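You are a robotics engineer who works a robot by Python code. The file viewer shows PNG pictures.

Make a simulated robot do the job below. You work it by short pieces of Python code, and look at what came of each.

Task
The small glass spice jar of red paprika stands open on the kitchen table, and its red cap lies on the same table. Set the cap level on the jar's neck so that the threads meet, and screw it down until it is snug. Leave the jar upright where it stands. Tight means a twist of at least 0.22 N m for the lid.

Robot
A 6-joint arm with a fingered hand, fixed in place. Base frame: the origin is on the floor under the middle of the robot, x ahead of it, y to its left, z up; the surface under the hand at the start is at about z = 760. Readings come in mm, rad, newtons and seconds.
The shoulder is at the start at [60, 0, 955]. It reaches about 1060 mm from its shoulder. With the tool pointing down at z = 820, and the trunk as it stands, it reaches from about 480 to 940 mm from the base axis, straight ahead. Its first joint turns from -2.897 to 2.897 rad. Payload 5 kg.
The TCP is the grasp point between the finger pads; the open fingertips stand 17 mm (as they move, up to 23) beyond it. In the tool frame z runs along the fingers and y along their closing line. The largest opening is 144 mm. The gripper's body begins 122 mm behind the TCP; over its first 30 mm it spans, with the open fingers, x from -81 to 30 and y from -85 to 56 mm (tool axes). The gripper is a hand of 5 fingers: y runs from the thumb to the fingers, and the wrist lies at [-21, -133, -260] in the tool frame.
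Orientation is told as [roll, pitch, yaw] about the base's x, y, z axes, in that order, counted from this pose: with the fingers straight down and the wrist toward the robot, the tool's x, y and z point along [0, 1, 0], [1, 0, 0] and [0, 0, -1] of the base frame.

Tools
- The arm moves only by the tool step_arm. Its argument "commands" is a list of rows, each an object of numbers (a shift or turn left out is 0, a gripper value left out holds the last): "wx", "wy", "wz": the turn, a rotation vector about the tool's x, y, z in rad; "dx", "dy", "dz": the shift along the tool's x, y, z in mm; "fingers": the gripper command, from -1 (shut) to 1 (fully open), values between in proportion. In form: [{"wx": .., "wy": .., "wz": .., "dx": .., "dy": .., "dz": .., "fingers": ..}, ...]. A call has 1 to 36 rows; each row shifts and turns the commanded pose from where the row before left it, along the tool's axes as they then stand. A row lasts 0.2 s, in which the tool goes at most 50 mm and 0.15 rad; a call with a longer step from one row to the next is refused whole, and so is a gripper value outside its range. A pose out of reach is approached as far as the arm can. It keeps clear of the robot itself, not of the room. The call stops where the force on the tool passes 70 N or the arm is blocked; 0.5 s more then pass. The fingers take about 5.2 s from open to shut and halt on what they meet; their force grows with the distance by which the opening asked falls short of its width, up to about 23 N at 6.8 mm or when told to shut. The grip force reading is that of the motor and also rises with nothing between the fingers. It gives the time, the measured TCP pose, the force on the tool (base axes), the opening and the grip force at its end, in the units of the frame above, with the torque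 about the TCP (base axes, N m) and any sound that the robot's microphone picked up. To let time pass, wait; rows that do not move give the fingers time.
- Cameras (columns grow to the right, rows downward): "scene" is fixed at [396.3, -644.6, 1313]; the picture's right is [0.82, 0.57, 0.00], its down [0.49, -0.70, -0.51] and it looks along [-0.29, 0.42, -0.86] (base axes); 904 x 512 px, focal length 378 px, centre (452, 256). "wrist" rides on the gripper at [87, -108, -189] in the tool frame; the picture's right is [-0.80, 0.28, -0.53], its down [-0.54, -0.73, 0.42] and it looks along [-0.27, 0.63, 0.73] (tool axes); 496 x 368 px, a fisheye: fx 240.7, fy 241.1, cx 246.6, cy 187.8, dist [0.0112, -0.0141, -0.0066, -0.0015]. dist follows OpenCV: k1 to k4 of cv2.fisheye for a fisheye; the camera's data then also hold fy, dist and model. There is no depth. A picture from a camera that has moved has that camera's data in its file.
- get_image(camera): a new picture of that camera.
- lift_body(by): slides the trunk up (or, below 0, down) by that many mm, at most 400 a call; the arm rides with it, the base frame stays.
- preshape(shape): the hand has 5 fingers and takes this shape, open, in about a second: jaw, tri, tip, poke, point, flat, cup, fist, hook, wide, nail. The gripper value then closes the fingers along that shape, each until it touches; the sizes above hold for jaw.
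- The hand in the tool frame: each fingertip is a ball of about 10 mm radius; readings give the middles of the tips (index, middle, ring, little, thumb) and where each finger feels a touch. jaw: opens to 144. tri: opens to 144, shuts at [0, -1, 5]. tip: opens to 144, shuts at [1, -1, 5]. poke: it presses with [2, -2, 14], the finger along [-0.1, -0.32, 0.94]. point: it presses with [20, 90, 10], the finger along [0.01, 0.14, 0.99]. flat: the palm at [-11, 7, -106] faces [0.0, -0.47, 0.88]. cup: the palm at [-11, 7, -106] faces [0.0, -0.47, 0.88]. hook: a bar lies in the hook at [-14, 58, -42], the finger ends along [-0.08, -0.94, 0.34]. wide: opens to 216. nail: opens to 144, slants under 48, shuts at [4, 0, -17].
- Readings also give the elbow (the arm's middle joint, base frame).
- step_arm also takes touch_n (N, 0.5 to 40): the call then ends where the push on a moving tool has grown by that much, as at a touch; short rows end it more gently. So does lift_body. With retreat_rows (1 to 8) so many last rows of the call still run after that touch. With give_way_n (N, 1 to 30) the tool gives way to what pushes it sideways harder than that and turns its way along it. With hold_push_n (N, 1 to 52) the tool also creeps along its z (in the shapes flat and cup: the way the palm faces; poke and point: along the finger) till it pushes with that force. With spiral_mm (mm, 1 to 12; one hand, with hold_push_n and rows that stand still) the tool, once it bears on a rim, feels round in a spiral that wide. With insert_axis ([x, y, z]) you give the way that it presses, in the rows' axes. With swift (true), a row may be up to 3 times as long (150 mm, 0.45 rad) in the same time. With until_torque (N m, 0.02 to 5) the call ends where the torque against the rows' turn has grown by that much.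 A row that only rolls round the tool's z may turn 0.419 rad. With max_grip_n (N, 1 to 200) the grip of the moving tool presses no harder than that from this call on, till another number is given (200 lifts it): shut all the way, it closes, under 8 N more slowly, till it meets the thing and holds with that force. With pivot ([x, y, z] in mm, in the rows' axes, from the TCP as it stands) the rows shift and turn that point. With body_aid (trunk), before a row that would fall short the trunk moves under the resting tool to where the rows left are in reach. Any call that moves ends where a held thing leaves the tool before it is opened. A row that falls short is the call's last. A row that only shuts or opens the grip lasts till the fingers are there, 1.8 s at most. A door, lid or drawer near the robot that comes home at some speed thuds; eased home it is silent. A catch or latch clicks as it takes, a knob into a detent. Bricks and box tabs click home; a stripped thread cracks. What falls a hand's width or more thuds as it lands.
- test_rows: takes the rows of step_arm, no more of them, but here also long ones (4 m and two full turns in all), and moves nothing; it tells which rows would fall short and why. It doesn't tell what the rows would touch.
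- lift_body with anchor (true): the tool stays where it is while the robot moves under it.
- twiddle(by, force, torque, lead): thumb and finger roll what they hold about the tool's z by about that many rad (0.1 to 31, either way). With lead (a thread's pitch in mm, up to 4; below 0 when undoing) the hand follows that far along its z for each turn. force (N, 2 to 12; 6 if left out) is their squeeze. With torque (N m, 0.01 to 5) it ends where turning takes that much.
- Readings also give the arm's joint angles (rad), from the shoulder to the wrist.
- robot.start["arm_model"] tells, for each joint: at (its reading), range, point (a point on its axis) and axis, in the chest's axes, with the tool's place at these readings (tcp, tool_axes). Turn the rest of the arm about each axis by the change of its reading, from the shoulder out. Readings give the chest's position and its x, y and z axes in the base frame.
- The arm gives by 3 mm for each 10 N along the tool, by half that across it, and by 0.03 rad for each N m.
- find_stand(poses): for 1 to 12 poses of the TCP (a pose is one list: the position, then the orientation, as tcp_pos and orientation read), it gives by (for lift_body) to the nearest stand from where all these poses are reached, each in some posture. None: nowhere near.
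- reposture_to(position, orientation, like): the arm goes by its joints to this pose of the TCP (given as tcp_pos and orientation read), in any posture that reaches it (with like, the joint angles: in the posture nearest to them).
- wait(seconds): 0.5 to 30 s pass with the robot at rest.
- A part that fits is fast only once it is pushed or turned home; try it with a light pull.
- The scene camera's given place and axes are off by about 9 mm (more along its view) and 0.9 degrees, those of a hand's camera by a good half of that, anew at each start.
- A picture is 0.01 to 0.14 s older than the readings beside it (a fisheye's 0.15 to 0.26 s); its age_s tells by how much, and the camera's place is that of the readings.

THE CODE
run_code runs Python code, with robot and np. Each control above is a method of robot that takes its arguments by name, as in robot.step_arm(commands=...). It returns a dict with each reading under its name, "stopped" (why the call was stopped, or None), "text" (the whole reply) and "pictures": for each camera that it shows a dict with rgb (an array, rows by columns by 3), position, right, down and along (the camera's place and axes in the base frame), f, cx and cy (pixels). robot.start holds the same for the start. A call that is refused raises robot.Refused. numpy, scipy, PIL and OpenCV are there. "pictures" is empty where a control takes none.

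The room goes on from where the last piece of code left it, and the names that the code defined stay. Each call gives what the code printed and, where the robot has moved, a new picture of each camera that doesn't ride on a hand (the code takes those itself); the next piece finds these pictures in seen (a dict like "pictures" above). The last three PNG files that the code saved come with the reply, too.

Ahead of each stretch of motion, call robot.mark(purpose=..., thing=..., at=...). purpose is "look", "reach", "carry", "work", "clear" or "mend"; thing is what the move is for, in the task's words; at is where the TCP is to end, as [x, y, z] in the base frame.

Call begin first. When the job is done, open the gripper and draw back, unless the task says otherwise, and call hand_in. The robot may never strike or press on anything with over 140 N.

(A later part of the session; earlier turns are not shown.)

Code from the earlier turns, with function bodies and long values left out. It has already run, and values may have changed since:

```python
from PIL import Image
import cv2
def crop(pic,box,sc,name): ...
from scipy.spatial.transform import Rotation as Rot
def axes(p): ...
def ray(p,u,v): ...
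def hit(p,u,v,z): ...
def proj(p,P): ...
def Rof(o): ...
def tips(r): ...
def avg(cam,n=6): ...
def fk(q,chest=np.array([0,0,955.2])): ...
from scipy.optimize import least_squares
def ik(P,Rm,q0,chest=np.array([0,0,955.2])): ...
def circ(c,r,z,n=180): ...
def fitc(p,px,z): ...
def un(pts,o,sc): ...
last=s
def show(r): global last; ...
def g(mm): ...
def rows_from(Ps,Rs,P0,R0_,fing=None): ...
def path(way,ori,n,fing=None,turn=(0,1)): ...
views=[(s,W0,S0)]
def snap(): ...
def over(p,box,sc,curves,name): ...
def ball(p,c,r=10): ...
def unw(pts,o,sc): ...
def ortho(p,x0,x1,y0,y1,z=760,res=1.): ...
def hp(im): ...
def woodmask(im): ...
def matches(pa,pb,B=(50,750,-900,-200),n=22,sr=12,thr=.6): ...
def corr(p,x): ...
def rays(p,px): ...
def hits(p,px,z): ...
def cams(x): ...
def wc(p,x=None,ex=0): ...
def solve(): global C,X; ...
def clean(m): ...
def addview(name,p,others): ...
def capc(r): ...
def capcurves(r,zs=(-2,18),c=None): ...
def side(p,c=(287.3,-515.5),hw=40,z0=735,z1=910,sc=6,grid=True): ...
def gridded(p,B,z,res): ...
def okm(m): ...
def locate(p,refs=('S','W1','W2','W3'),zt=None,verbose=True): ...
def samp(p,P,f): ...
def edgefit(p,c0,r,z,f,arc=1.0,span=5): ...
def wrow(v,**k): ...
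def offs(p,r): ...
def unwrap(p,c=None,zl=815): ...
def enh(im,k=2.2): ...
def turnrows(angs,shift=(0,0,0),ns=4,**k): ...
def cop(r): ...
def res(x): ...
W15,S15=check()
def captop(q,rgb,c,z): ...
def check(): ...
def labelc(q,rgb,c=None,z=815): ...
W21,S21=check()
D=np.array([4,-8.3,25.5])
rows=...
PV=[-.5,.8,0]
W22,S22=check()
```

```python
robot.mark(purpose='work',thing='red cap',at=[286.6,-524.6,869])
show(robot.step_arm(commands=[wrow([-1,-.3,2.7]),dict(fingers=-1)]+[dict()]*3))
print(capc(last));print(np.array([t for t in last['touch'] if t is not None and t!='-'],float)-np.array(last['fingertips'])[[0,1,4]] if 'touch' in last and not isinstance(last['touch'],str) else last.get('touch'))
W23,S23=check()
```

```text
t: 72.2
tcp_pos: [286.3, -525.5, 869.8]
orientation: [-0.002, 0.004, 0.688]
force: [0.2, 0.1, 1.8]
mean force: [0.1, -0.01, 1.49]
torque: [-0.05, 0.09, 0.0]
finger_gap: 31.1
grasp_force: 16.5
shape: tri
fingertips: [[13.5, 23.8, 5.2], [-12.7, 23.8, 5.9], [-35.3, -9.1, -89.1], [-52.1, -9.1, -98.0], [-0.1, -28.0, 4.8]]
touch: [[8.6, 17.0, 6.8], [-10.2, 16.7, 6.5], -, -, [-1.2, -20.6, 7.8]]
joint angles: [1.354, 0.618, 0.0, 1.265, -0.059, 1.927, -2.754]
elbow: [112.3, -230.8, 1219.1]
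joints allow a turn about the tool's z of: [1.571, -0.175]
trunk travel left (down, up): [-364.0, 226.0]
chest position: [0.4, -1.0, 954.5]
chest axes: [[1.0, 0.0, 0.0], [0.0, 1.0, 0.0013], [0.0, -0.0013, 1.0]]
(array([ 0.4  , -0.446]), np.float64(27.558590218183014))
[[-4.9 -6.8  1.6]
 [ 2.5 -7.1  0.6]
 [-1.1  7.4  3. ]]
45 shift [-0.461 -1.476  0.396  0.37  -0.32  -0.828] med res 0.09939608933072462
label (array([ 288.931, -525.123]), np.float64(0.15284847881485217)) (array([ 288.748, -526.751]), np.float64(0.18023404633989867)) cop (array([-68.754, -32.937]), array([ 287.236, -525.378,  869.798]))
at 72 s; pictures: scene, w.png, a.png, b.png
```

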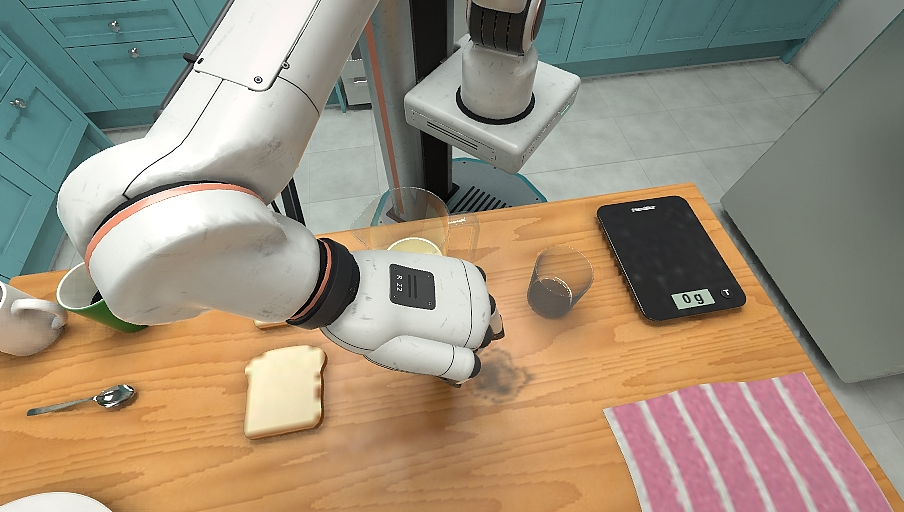

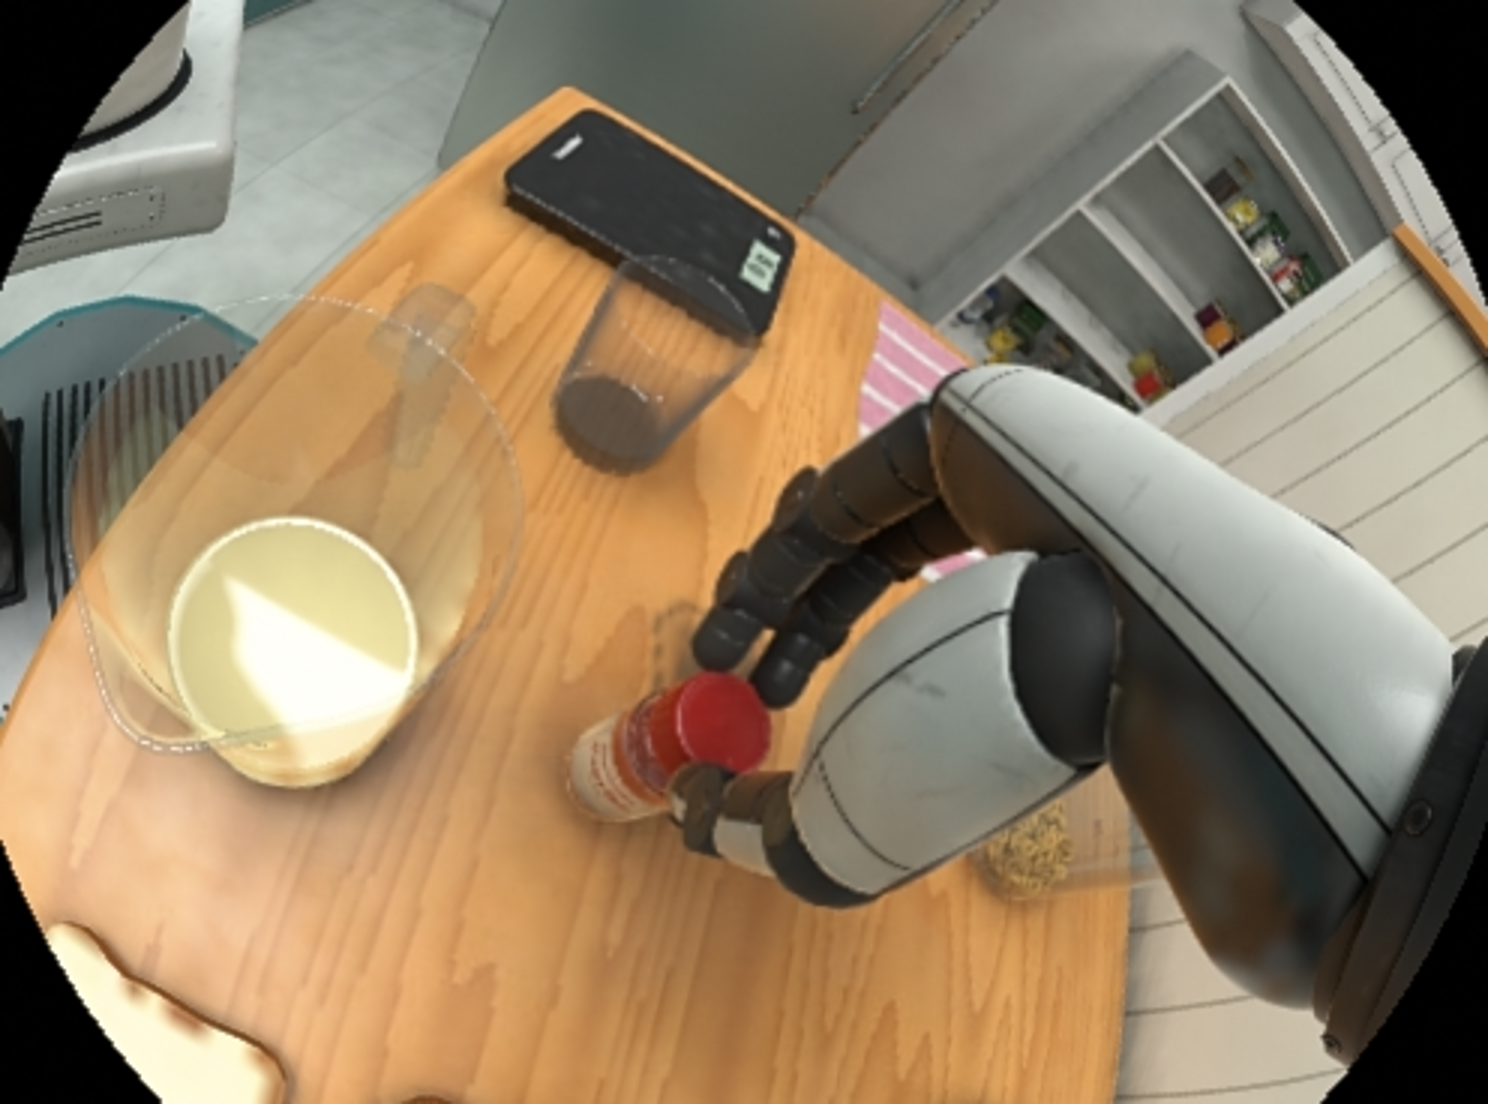

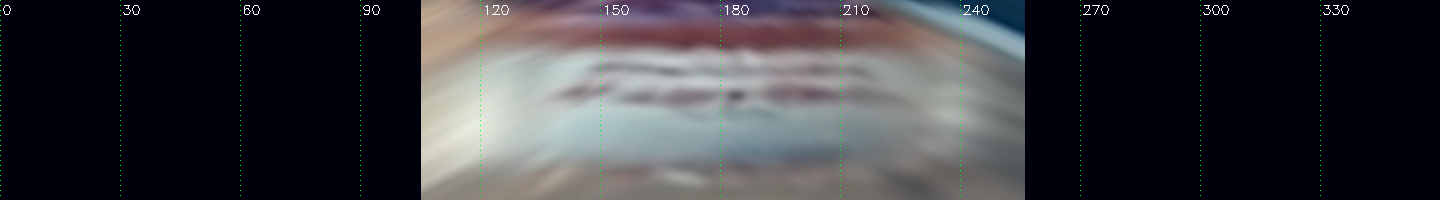

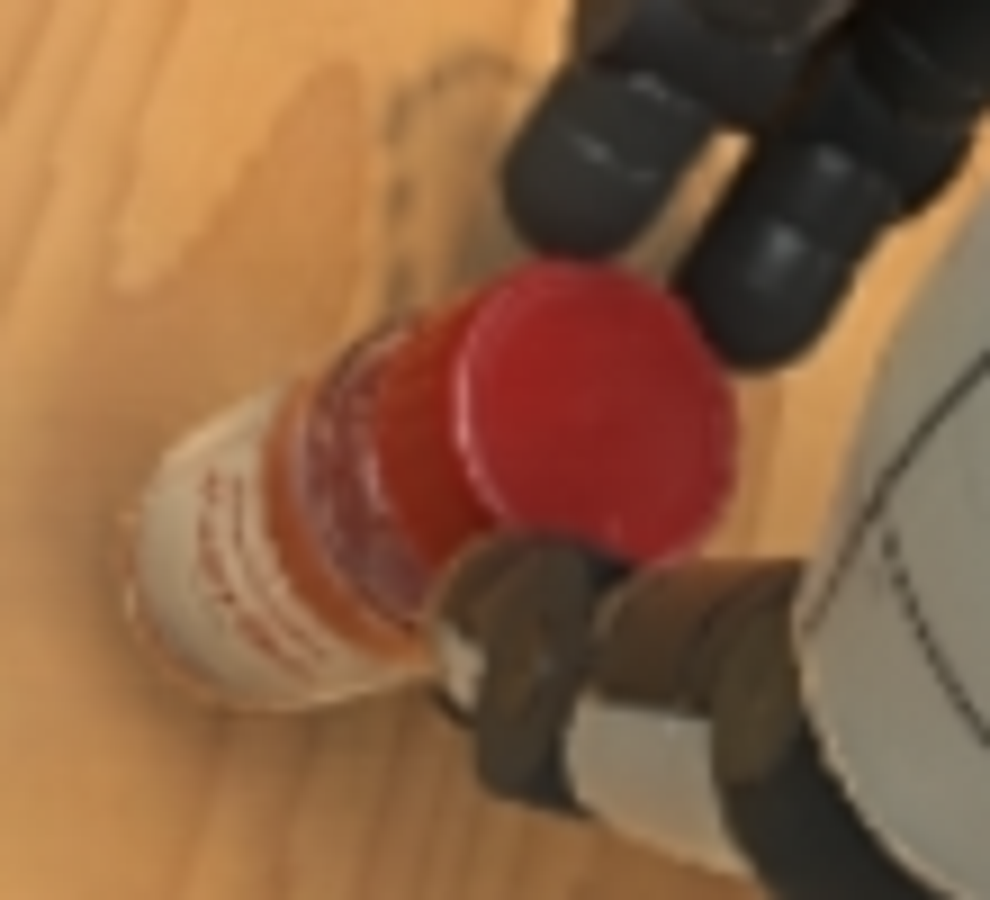

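```python
robot.mark(purpose='work',thing='red cap',at=[288,-523,863])
show(robot.step_arm(commands=[wrow([.3,.4,0]),dict(),dict()],hold_push_n=14))
print(capc(last))
if last['grasp_force']>21:
    PV=[-1.5,-.3,0]
    rows=[dict(),dict()]+[dict(wz=a,dx=d) for a,d in [(.05,.5),(.1,.8),(.1,.8),(.1,.6),(.1,.3),(.1,.2),(.1,0)]]
    show(robot.step_arm(commands=rows,hold_push_n=45,until_torque=0.4,pivot=PV))
    print(capc(last));PV=[float(v) for v in capc(last)[0]]+[0]
W24,S24=check()
```

```text
t: 73.1
tcp_pos: [288.7, -525.0, 868.3]
orientation: [-0.005, -0.001, 0.685]
force: [-1.1, 1.6, 11.6]
mean force: [0.41, 0.68, 10.62]
torque: [-0.08, 0.05, 0.03]
finger_gap: 31.9
grasp_force: 22.9
shape: tri
fingertips: [[12.4, 23.3, 5.1], [-12.8, 22.9, 5.1], [-36.8, -5.9, -93.1], [-53.1, -6.9, -100.1], [0.1, -27.1, 3.4]]
touch: [[9.3, 17.1, 6.3], [-9.7, 17.1, 4.7], -, -, [-1.7, -18.9, 5.1]]
joint angles: [1.353, 0.62, 0.0, 1.271, -0.051, 1.916, -2.752]
elbow: [112.3, -230.8, 1219.1]
joints allow a turn about the tool's z of: [1.571, -0.175]
trunk travel left (down, up): [-364.0, 226.0]
chest position: [0.2, -0.5, 954.6]
chest axes: [[1.0, 0.0, 0.0002], [0.0, 1.0, 0.0008], [-0.0002, -0.0008, 1.0]]
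(array([ 0.173, -0.417]), np.float64(26.68310832305001))
t: 75.8
tcp_pos: [291.0, -522.4, 855.2]
orientation: [-0.011, -0.016, 0.049]
force: [3.5, 1.0, 40.8]
torque: [-0.19, -0.14, 0.24]
finger_gap: 33.7
grasp_force: 23.1
shape: tri
fingertips: [[12.3, 20.8, 3.4], [-12.1, 24.2, 3.6], [-36.8, -5.9, -93.1], [-53.1, -6.9, -100.1], [-6.1, -26.9, 3.3]]
touch: [[8.2, 15.1, 3.2], [-11.2, 17.2, 4.0], -, -, [-6.5, -19.1, 3.8]]
joint angles: [1.4, 0.4, 0.0, 1.644, 0.37, 1.323, -2.166]
elbow: [90.4, -171.4, 1265.1]
joints allow a turn about the tool's z of: [0.873, -0.873]
trunk travel left (down, up): [-364.0, 226.0]
chest position: [-0.6, 0.6, 954.1]
chest axes: [[1.0, 0.0, 0.0008], [0.0, 1.0, -0.0007], [-0.0008, 0.0007, 1.0]]
(array([-3.126, -0.649]), np.float64(26.419460840922675))
116 shift [ 0.267  0.1    0.489 -2.592 -0.594  5.96 ] med res 0.07641143156020291
label (array([ 290.433, -528.095]), np.float64(0.2405017682035527)) (array([ 290.975, -528.258]), np.float64(0.20821007443323677)) cop (array([-4.3  , -3.854]), array([ 290.505, -525.553,  855.224]))
at 76 s; pictures: scene, w.png, a.png, b.png
```

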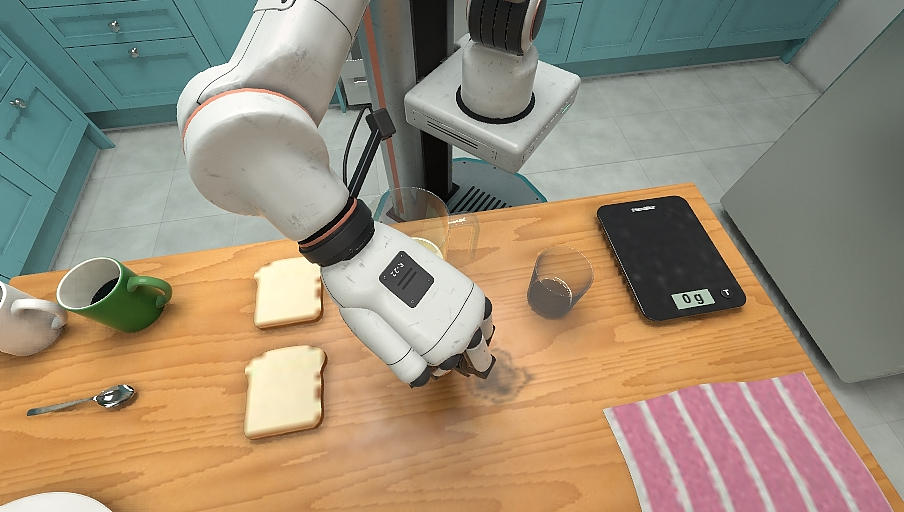

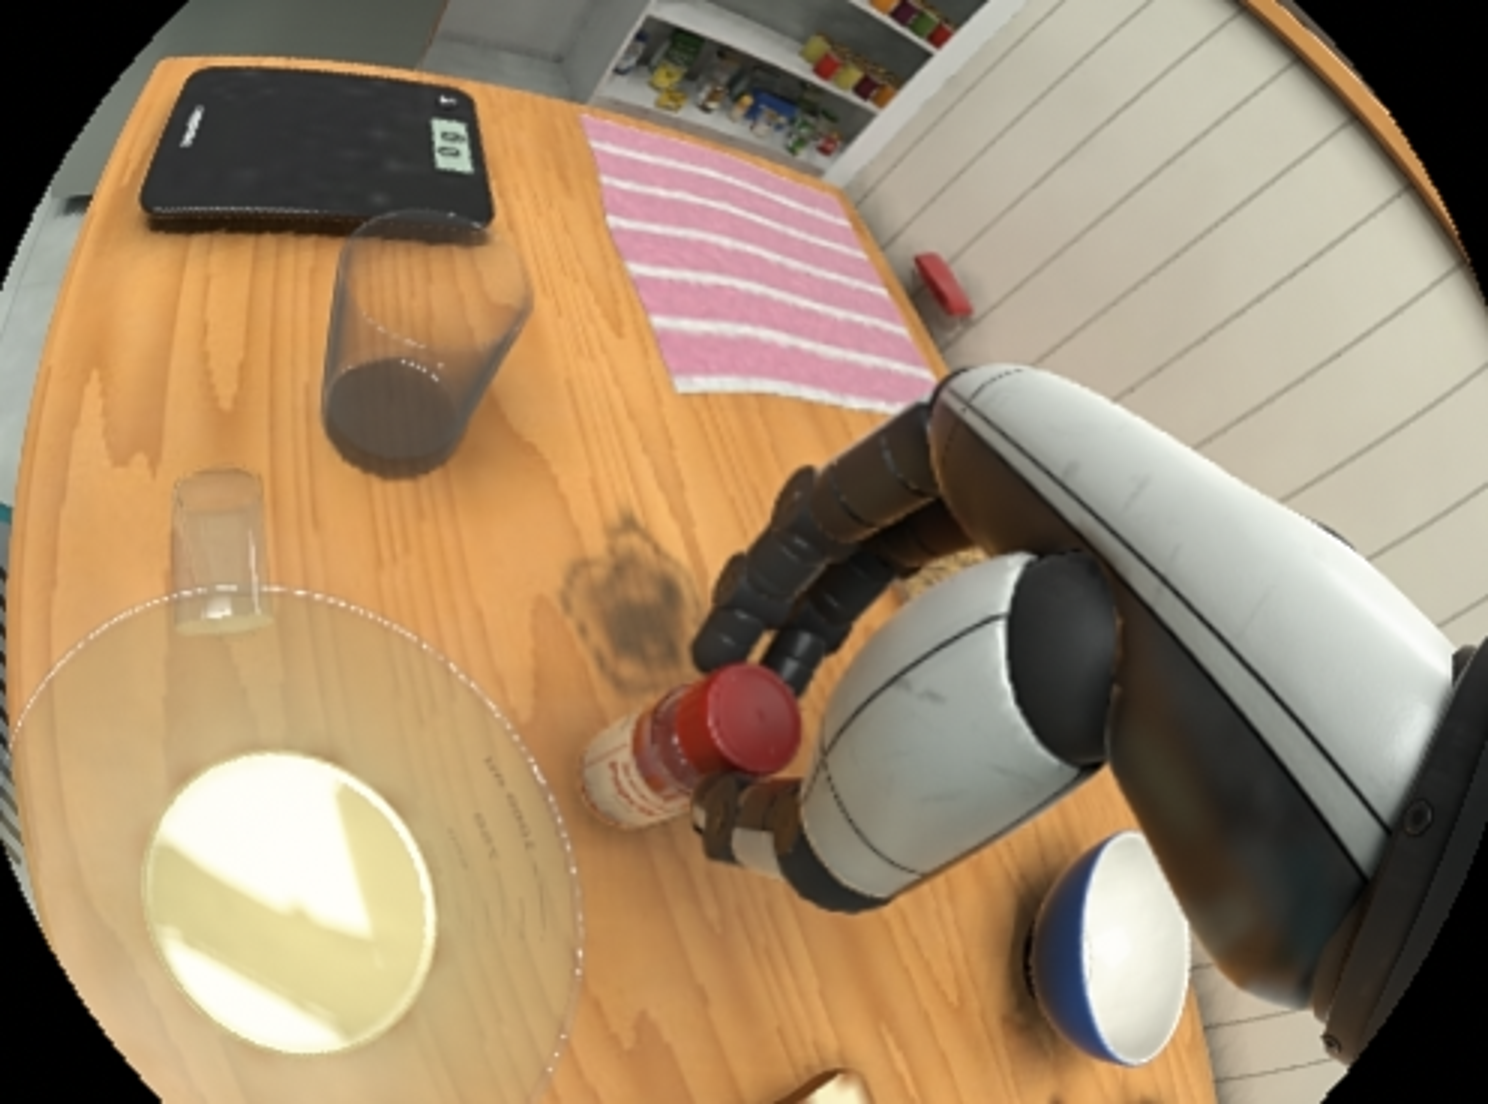

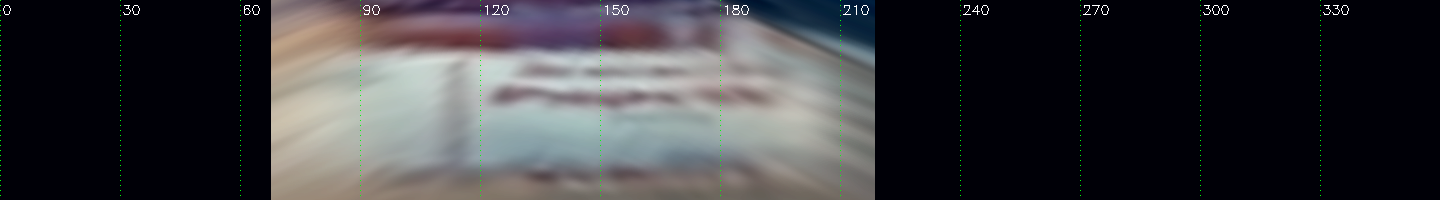

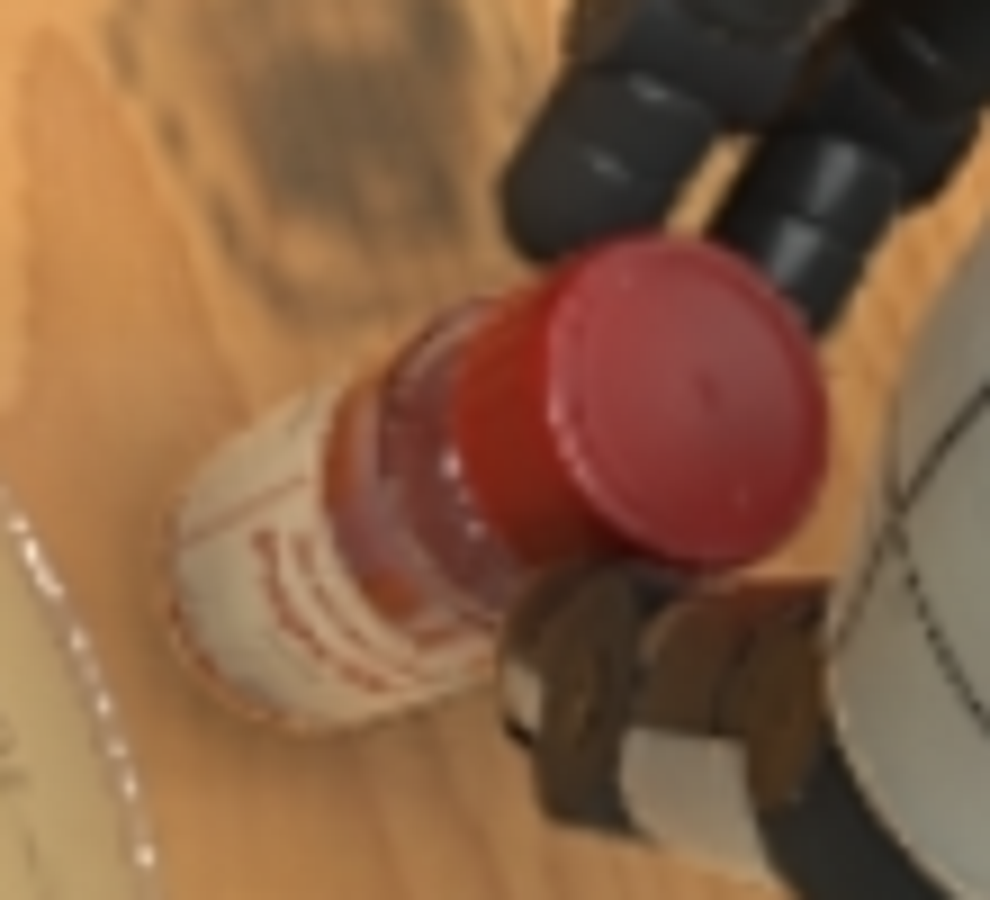

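```python
tiles=[]
for name in ('W8','W11','W13','W15','W16','W17','W18','W21','W22','W24'):
    w=globals()[name];q=wc(w);r=[v[0] for v in views if v[1] is w][0]
    c,e=labelc(q,w['rgb'],np.array(r['tcp_pos'][:2])+[0,-3])
    z={'W8':867,'W11':863,'W13':862}.get(name,861)
    im=ortho(q,c[0]-30,c[0]+30,c[1]-30,c[1]+30,z=z,res=.15)[:400,:400]
    gch=im[...,1].astype('f4');hpv=np.clip((gch-cv2.GaussianBlur(gch,(0,0),14))*10+128,0,255).astype(np.uint8)
    t=np.dstack([hpv]*3).copy();cv2.putText(t,name,(5,20),0,.7,(255,0,0),2);tiles.append(t)
Image.fromarray(np.vstack([np.hstack(tiles[:5]),np.hstack(tiles[5:])])).save('a.png')
```

```text
at 76 s; pictures: a.png
```

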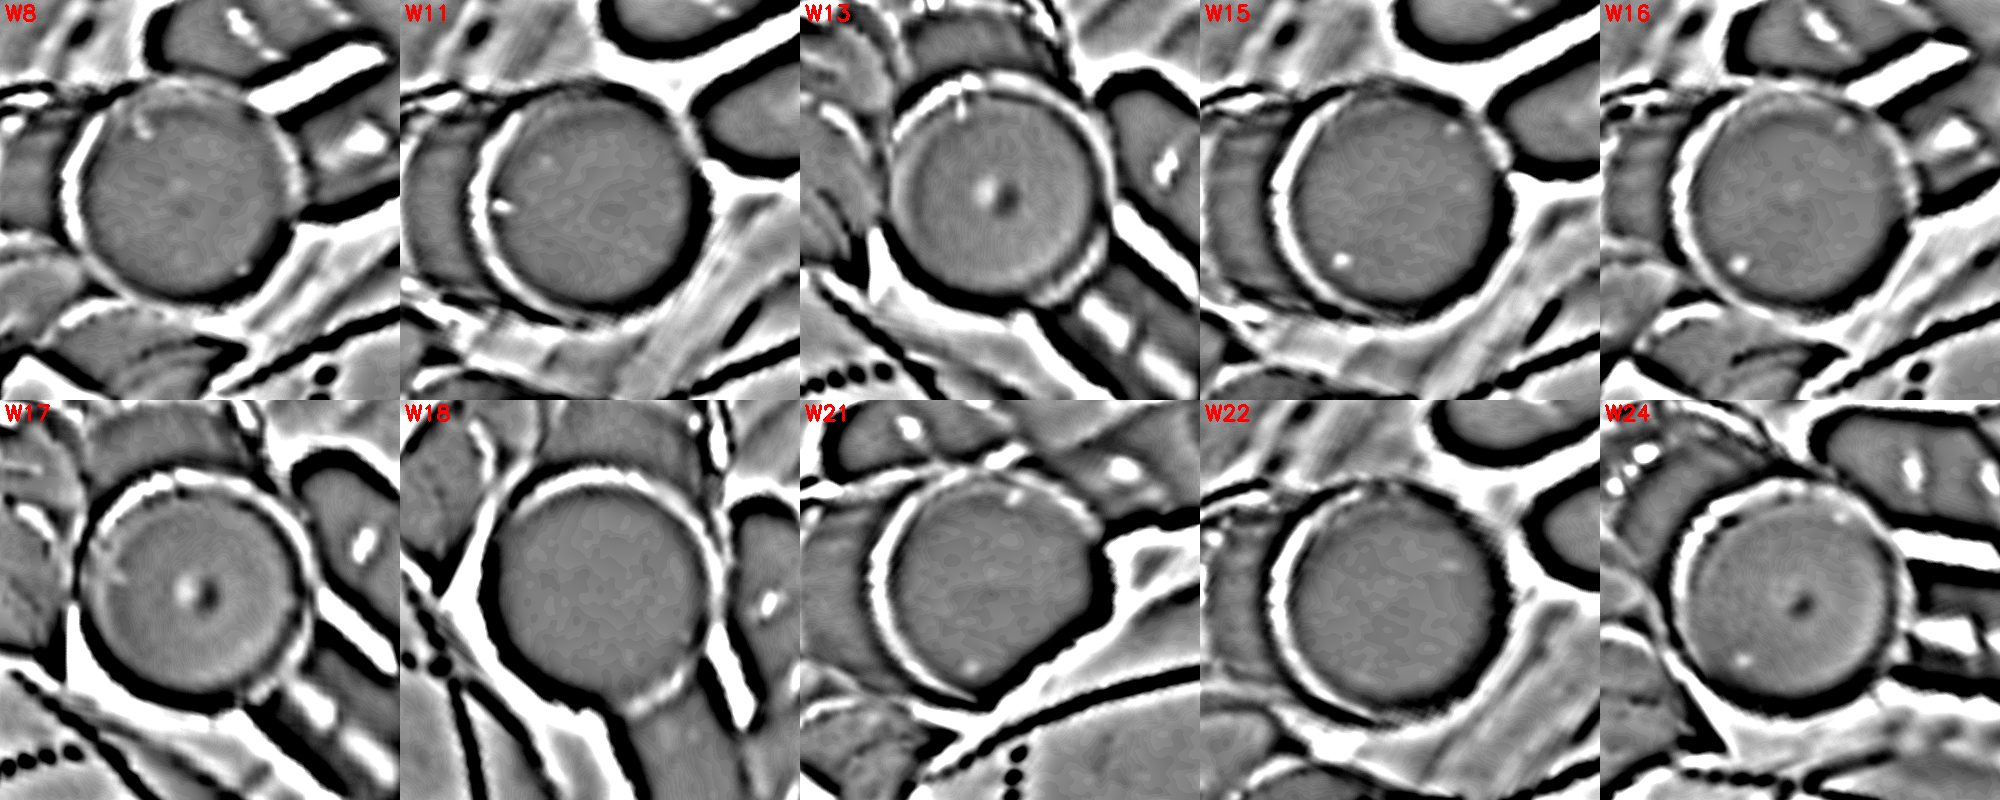

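```python
PV=[-2.5,-.5,0]
robot.mark(purpose='mend',thing='red cap',at=[289,-526,880])
rows=turnrows([-.04,-.08,-.1,-.1,-.1,-.06],(2,-2,11),ns=3)
show(robot.step_arm(commands=rows,hold_push_n=3,pivot=PV))
cc=capc(last)[0];print(cc)
R=Rof(last['orientation']);D=R@np.r_[cc-np.array([-.3,1.5]),0];D[2]=882.5-last['tcp_pos'][2];print(D)
rows=[dict(fingers=g(42))]+[wrow(D*f) for f in (.15,.3,.3,.18,.07)]+[dict(fingers=g(24)),dict()]
show(robot.step_arm(commands=rows))
PV=[-.3,1.6,0]
W25,S25=check()
r,w,_=views[-1];q=wc(w);R=Rof(r['orientation'])
hand=w['position']-R@np.array([86.5,-108.3,-189.5]);ex=hand+R@np.array([-1.1,.8,-2]);c,e=labelc(q,w['rgb'],ex[:2])
print('hand',hand,'label',c,'label-ex',c-ex[:2],[(z,captop(q,w['rgb'],c,z)[0]-ex[:2]) for z in (860.5,861.5,862.5)],capc(last))
over(wc(W25),(175,185,285,300),8,[ball(W25,c) for c in tips(last)[[0,1,4]]]+capcurves(last,zs=(last['tcp_pos'][2]-861.5,),c=PV[:2]),'b.png')
```

```text
t: 77.4
tcp_pos: [288.9, -524.1, 859.3]
orientation: [-0.004, -0.006, 0.525]
force: [0.7, -0.1, 4.3]
torque: [0.04, -0.06, 0.0]
finger_gap: 30.5
grasp_force: 23.4
shape: tri
fingertips: [[13.0, 21.6, 5.0], [-12.8, 23.0, 5.4], [-36.8, -5.9, -93.1], [-53.1, -6.9, -100.1], [-3.1, -27.6, 3.8]]
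touch: [[9.7, 16.3, 3.9], [-10.5, 16.1, 4.7], -, -, [-3.1, -19.1, 4.0]]
joint angles: [1.374, 0.569, 0.0, 1.374, 0.075, 1.758, -2.595]
elbow: [104.5, -219.7, 1229.3]
joints allow a turn about the tool's z of: [1.396, -0.349]
trunk travel left (down, up): [-364.0, 226.0]
chest position: [-0.1, -0.5, 955.5]
chest axes: [[1.0, 0.0, -0.0001], [0.0, 1.0, 0.0013], [0.0001, -0.0013, 1.0]]
[-1.164 -0.999]
[-1.729 -2.001 23.2  ]
t: 81.4
tcp_pos: [285.9, -528.1, 880.7]
orientation: [-0.002, -0.005, 0.522]
force: [-0.6, 1.0, 3.7]
mean force: [0.15, -0.1, 1.55]
torque: [-0.01, 0.11, 0.0]
finger_gap: 24.9
grasp_force: 0.1
shape: tri
fingertips: [[13.1, 21.0, 5.1], [-11.9, 21.6, 4.9], [-35.1, -9.8, -78.4], [-51.9, -12.0, -87.7], [0.1, -24.6, 3.4]]
touch: [-, -, -, -, [5.5, -28.1, 17.1]]
joint angles: [1.377, 0.559, 0.0, 1.335, 0.044, 1.813, -2.595]
elbow: [102.4, -217.7, 1236.2]
joints allow a turn about the tool's z of: [1.396, -0.349]
trunk travel left (down, up): [-364.0, 226.0]
chest position: [-0.1, -0.4, 955.5]
chest axes: [[1.0, 0.0, 0.0], [0.0, 1.0, 0.0012], [0.0, -0.0012, 1.0]]
70 shift [-1.202 -1.206 -1.11  -0.209 -2.787 -1.694] med res 0.08874558263318022
label (array([ 288.035, -528.91 ]), np.float64(1.2926571895343408)) (array([ 286.445, -530.764]), np.float64(1.265774834824111)) cop (array([-84.253,   0.843]), array([ 287.436, -527.562,  880.709]))
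hand [ 286.115 -525.737  881.117] label [ 287.841 -529.736] label-ex [ 0.494 -3.443] [(860.5, array([ 2.659, -1.938])), (861.5, array([ 1.914, -1.968])), (862.5, array([ 1.115, -1.809]))] (array([0.09 , 0.056]), np.float64(24.655882786546954))
at 82 s; pictures: scene, w.png, a.png, b.png
```

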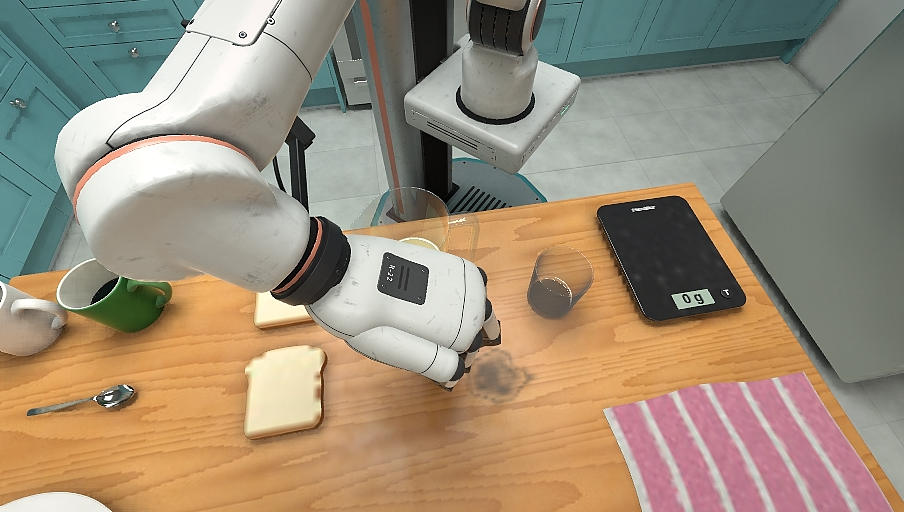

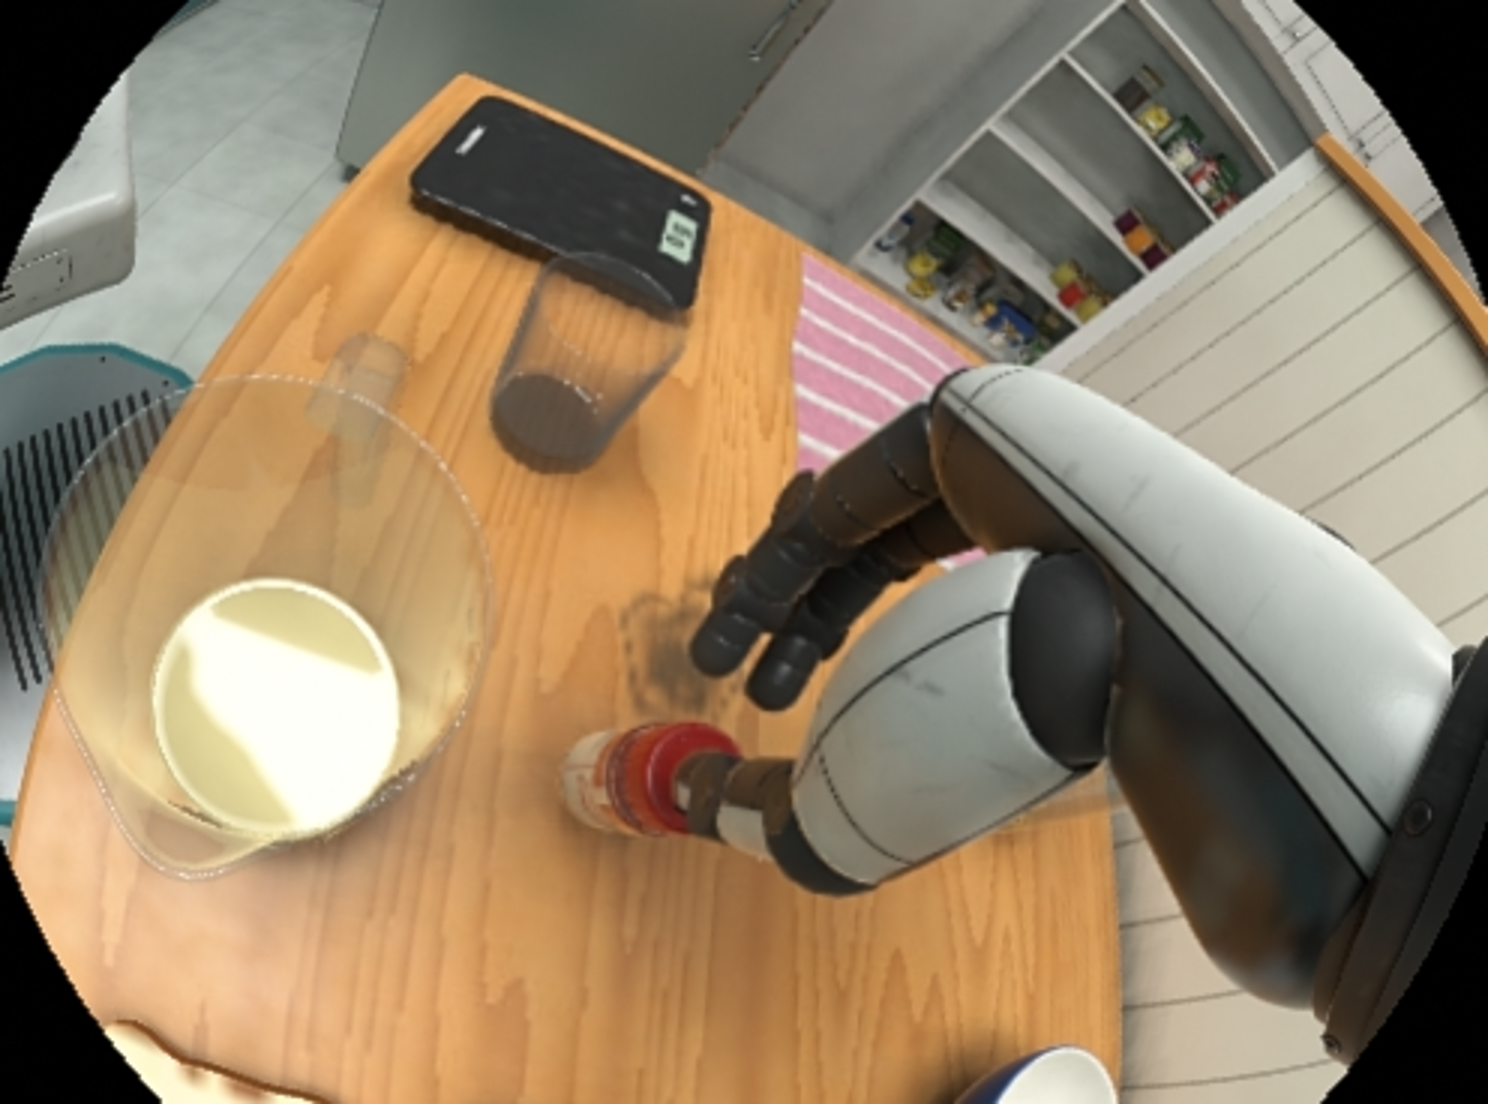

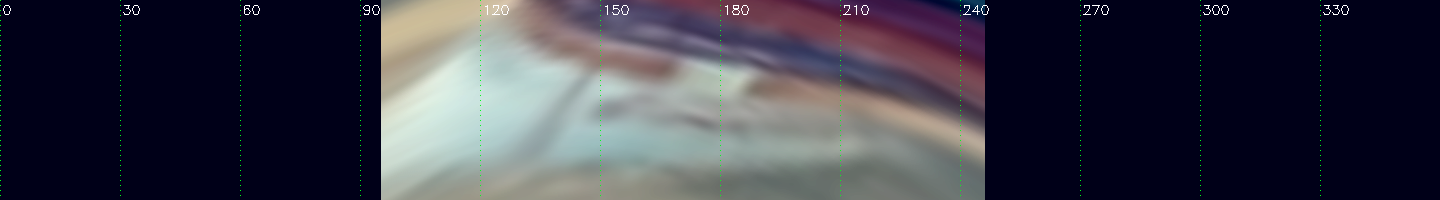

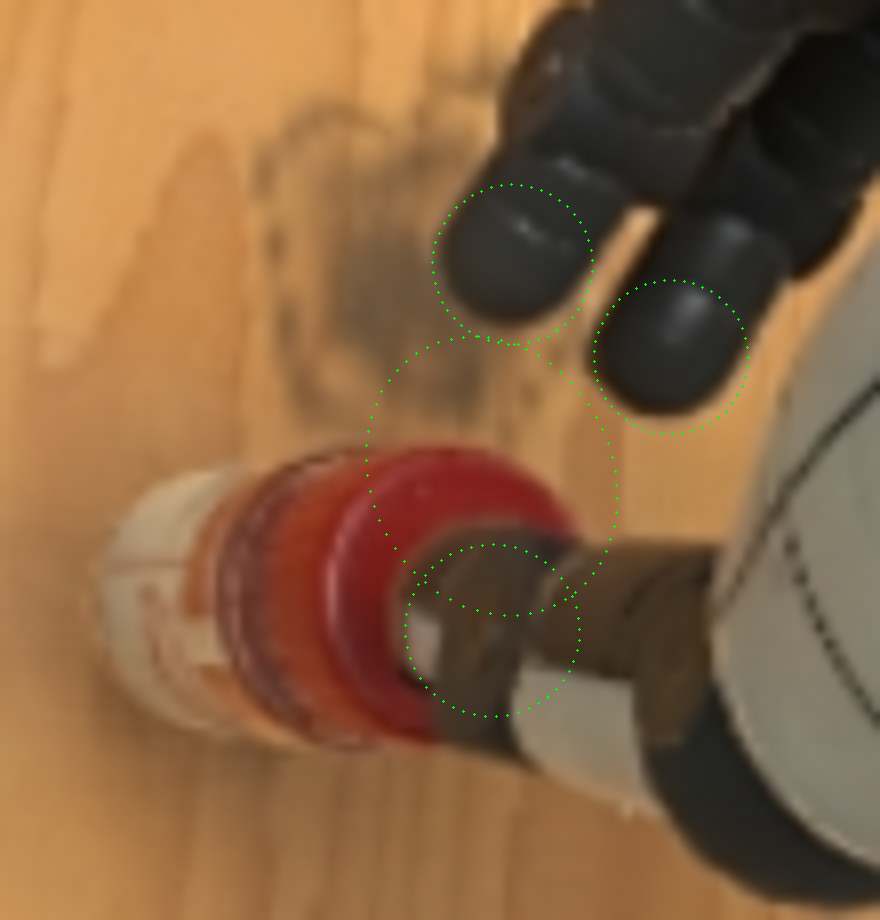

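```python
W26=avg('wrist',6);S26=avg('scene',4)
Image.fromarray(np.hstack([np.array(Image.fromarray(p['rgb']).crop((178,205,278,295)).resize((900,810),Image.BICUBIC)) for p in (W25,W26)])).save('a.png')
crop(S26,(385,325,505,415),9,'b.png')
print(W26['position'],W25['position'],np.abs(W26['rgb'].astype(int)-W25['rgb'])[235:285,180:260].mean())
print(np.array(last['tcp_pos'])+Rof(last['orientation'])@np.array([5.5,-28.1,17.1]))
```

```text
[ 148.1 -504.9 1069.9] [ 148.1 -504.9 1069.9] 2.995
[ 258.891 -537.33   863.449]
at 82 s; pictures: a.png, b.png
```

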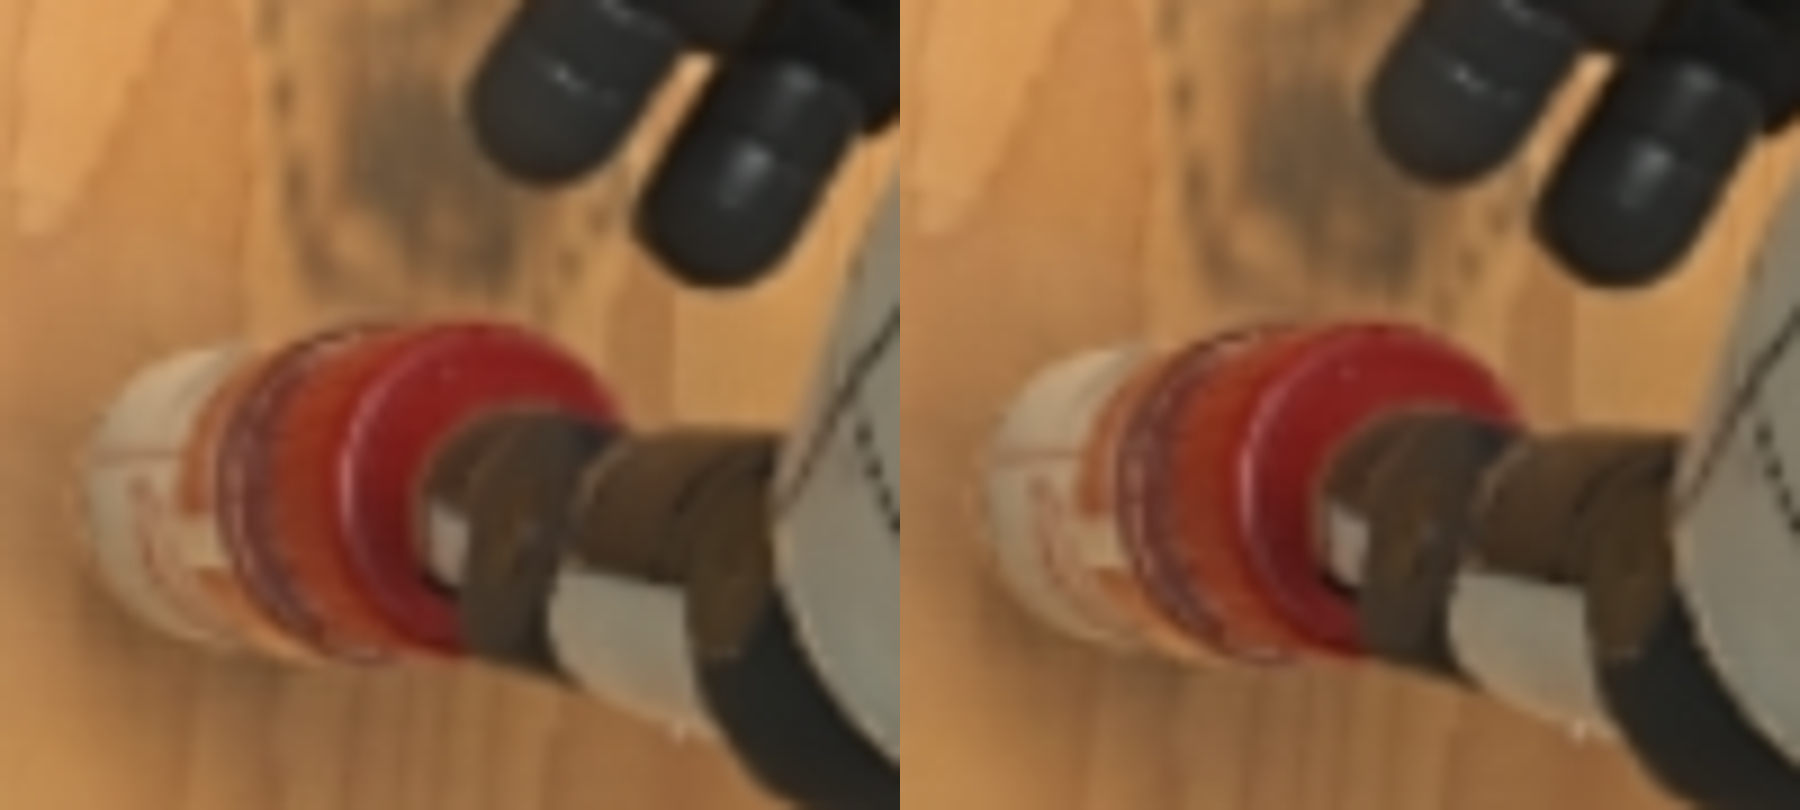

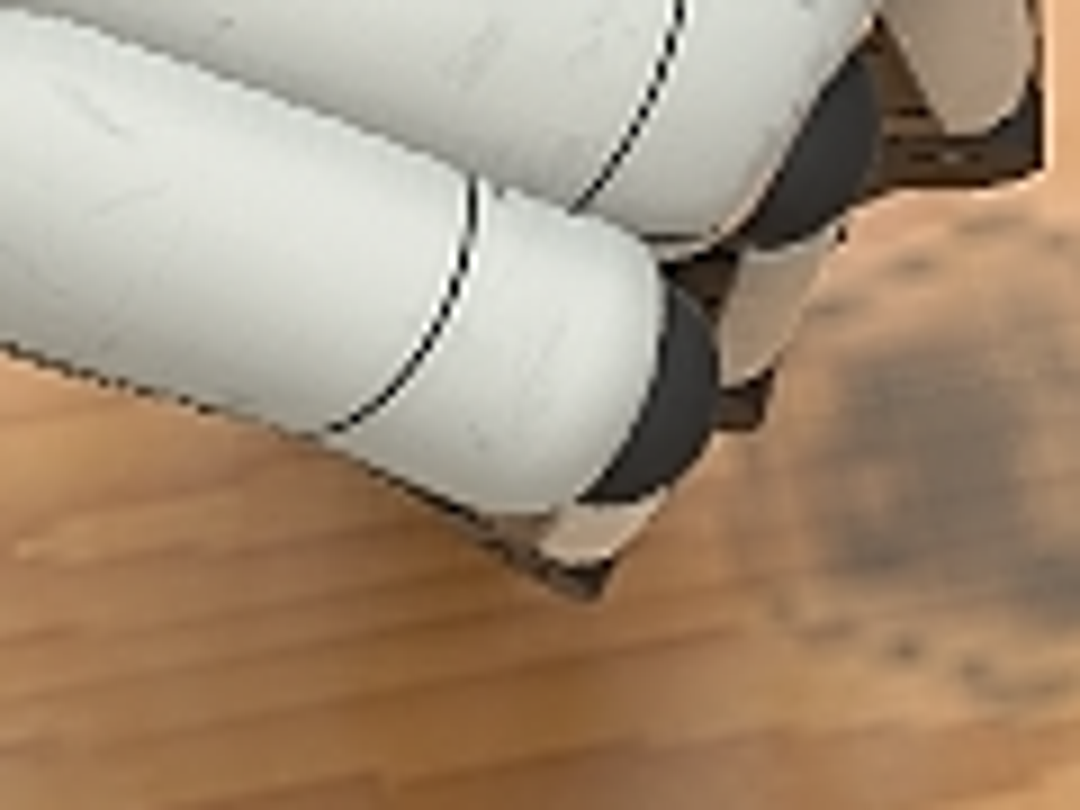

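```python
q26,x26=locate(W26)
o6=(178,205)
ctop=unw([(1238-900,490),(1255-900,410),(1305-900,347),(1380-900,320),(1455-900,345),(1505-900,390),(1522-900,422),(1255-900,580),(1300-900,638),(1355-900,660)],o6,9)
base=unw([(972-900,500),(1000-900,405),(1050-900,362),(995-900,580),(1050-900,630)],o6,9)
lab=unw([(1078-900,490),(1095-900,410),(1145-900,350),(1098-900,580),(1140-900,635)],o6,9)
zt=X[12]
def pose(x):
    d=np.array([np.cos(x[2]),np.sin(x[2]),0]);Rm=Rot.from_rotvec(np.cross([0,0,1],d)*x[3]).as_matrix();c=np.array([x[0],x[1],zt]);pv=c+22*d
    return lambda P:(np.atleast_2d(P)+c-pv)@Rm.T+pv,Rm[:,2],pv
def rr(x):
    T,n,pv=pose(x);r=[]
    for px,h,rad,s_ in ((ctop,103.3,18.3,.4),(base,3,22.5,1),(lab,58.5,22.5,.6)):
        c=T([0,0,h])[0];d=rays(q26,px);P=q26['position']+d*(((c-q26['position'])@n)/(d@n))[:,None];r.append((np.linalg.norm(P-c,axis=1)-rad)/s_)
    return np.concatenate(r)
o_=least_squares(rr,[288,-527,3.6,.2]);T,n,pv=pose(o_.x);print(o_.x[:2],np.degrees(o_.x[2:]),np.std(o_.fun),'pivot',pv,'cap centre',T([0,0,103.3]),'com',T([0,0,48]))
R=Rof(last['orientation']);print('cap centre in tool',R.T@(T([0,0,103.3])[0]-last['tcp_pos']-x26[:3]),'upright in tool',R.T@(np.r_[o_.x[:2],zt+103.3]-last['tcp_pos']-x26[:3]),'pivot in tool',R.T@(pv-last['tcp_pos']-x26[:3]))
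over(q26,(178,205,278,295),9,[T(circ((0,0),r_,h,60)) for r_,h in ((18.3,103.3),(22.5,3),(22.5,58.5))]+[np.array([[258.9,-537.3,863.4]])+x26[:3]],'a.png')
```

```text
72 shift [-1.226 -1.224 -1.115 -0.215 -2.716 -1.675] med res 0.091102384264218
[ 288.171 -527.48 ] [209.757  11.809] 0.7528726798789429 pivot [ 269.072 -538.399  758.171] cap centre [[ 269.413 -538.204  863.787]] com [[ 279.239 -532.587  809.658]]
cap centre in tool [ -0.056 -17.735  15.709] upright in tool [-0.109  3.86  18.133] pivot in tool [  0.156 -18.656 121.322]
at 82 s; pictures: a.png
```

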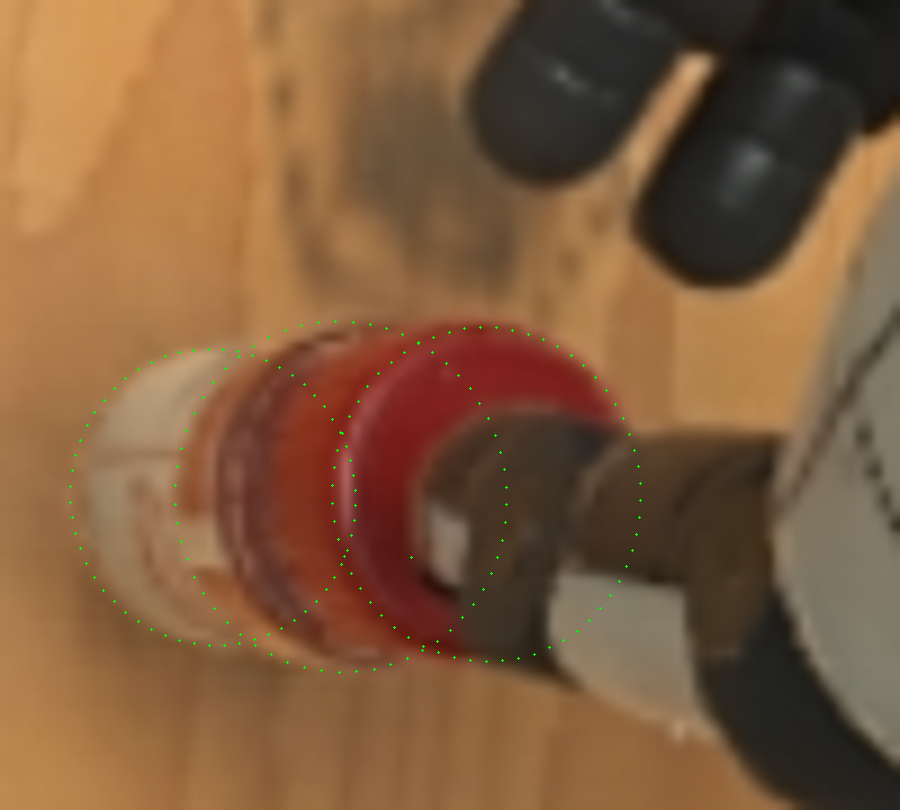

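```python
robot.mark(purpose='mend',thing='spice jar',at=[304,-517,885])
show(robot.step_arm(commands=[dict(dy=a,dz=b) for a,b in [(1.5,0),(3,0),(4,0),(4,0),(3.5,0),(2.5,0),(1.5,-.5),(.8,-1),(0,-1.5),(0,-2.5)]]+[dict()]*2))
W27,S27=snap();q27,x27=locate(W27)
J,e=labelc(q27,W27['rgb'],(288,-527.5));print(J,e,labelc(wc(W27),W27['rgb'],(288,-527.5)))
Image.fromarray(enh(unwrap(W27,labelc(wc(W27),W27['rgb'],(288,-527.5))[0]),1.6)).save('b.png')
over(q27,(168,205,278,305),9,[circ((288.2,-527.5),r_,zt+h,60) for r_,h in ((18.3,103.3),(22.5,3),(22.5,58.5))],'a.png')
```

```text
t: 84.3
tcp_pos: [304.1, -517.0, 884.1]
orientation: [0.0, -0.006, 0.522]
force: [0.8, -0.6, 0.6]
mean force: [-0.03, 0.13, 0.33]
torque: [0.02, 0.0, -0.04]
finger_gap: 24.0
grasp_force: 0.0
shape: tri
fingertips: [[13.1, 21.0, 5.1], [-11.9, 21.6, 4.9], [-35.1, -9.8, -78.4], [-51.3, -12.1, -87.5], [0.1, -23.6, 4.6]]
joint angles: [1.346, 0.538, 0.0, 1.358, 0.061, 1.792, -2.559]
elbow: [105.9, -209.2, 1241.8]
joints allow a turn about the tool's z of: [1.396, -0.349]
trunk travel left (down, up): [-364.0, 226.0]
chest position: [0.0, -0.5, 955.5]
chest axes: [[1.0, 0.0, -0.0001], [0.0, 1.0, 0.0013], [0.0001, -0.0013, 1.0]]
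86 shift [-0.107  0.486  0.443 -0.521 -2.26   0.445] med res 0.08087120373801326
[ 288.908 -527.889] 0.17756228386182712 (array([ 288.743, -528.298]), np.float64(0.17687372610612645))
at 84 s; pictures: scene, w.png, b.png, a.png
```

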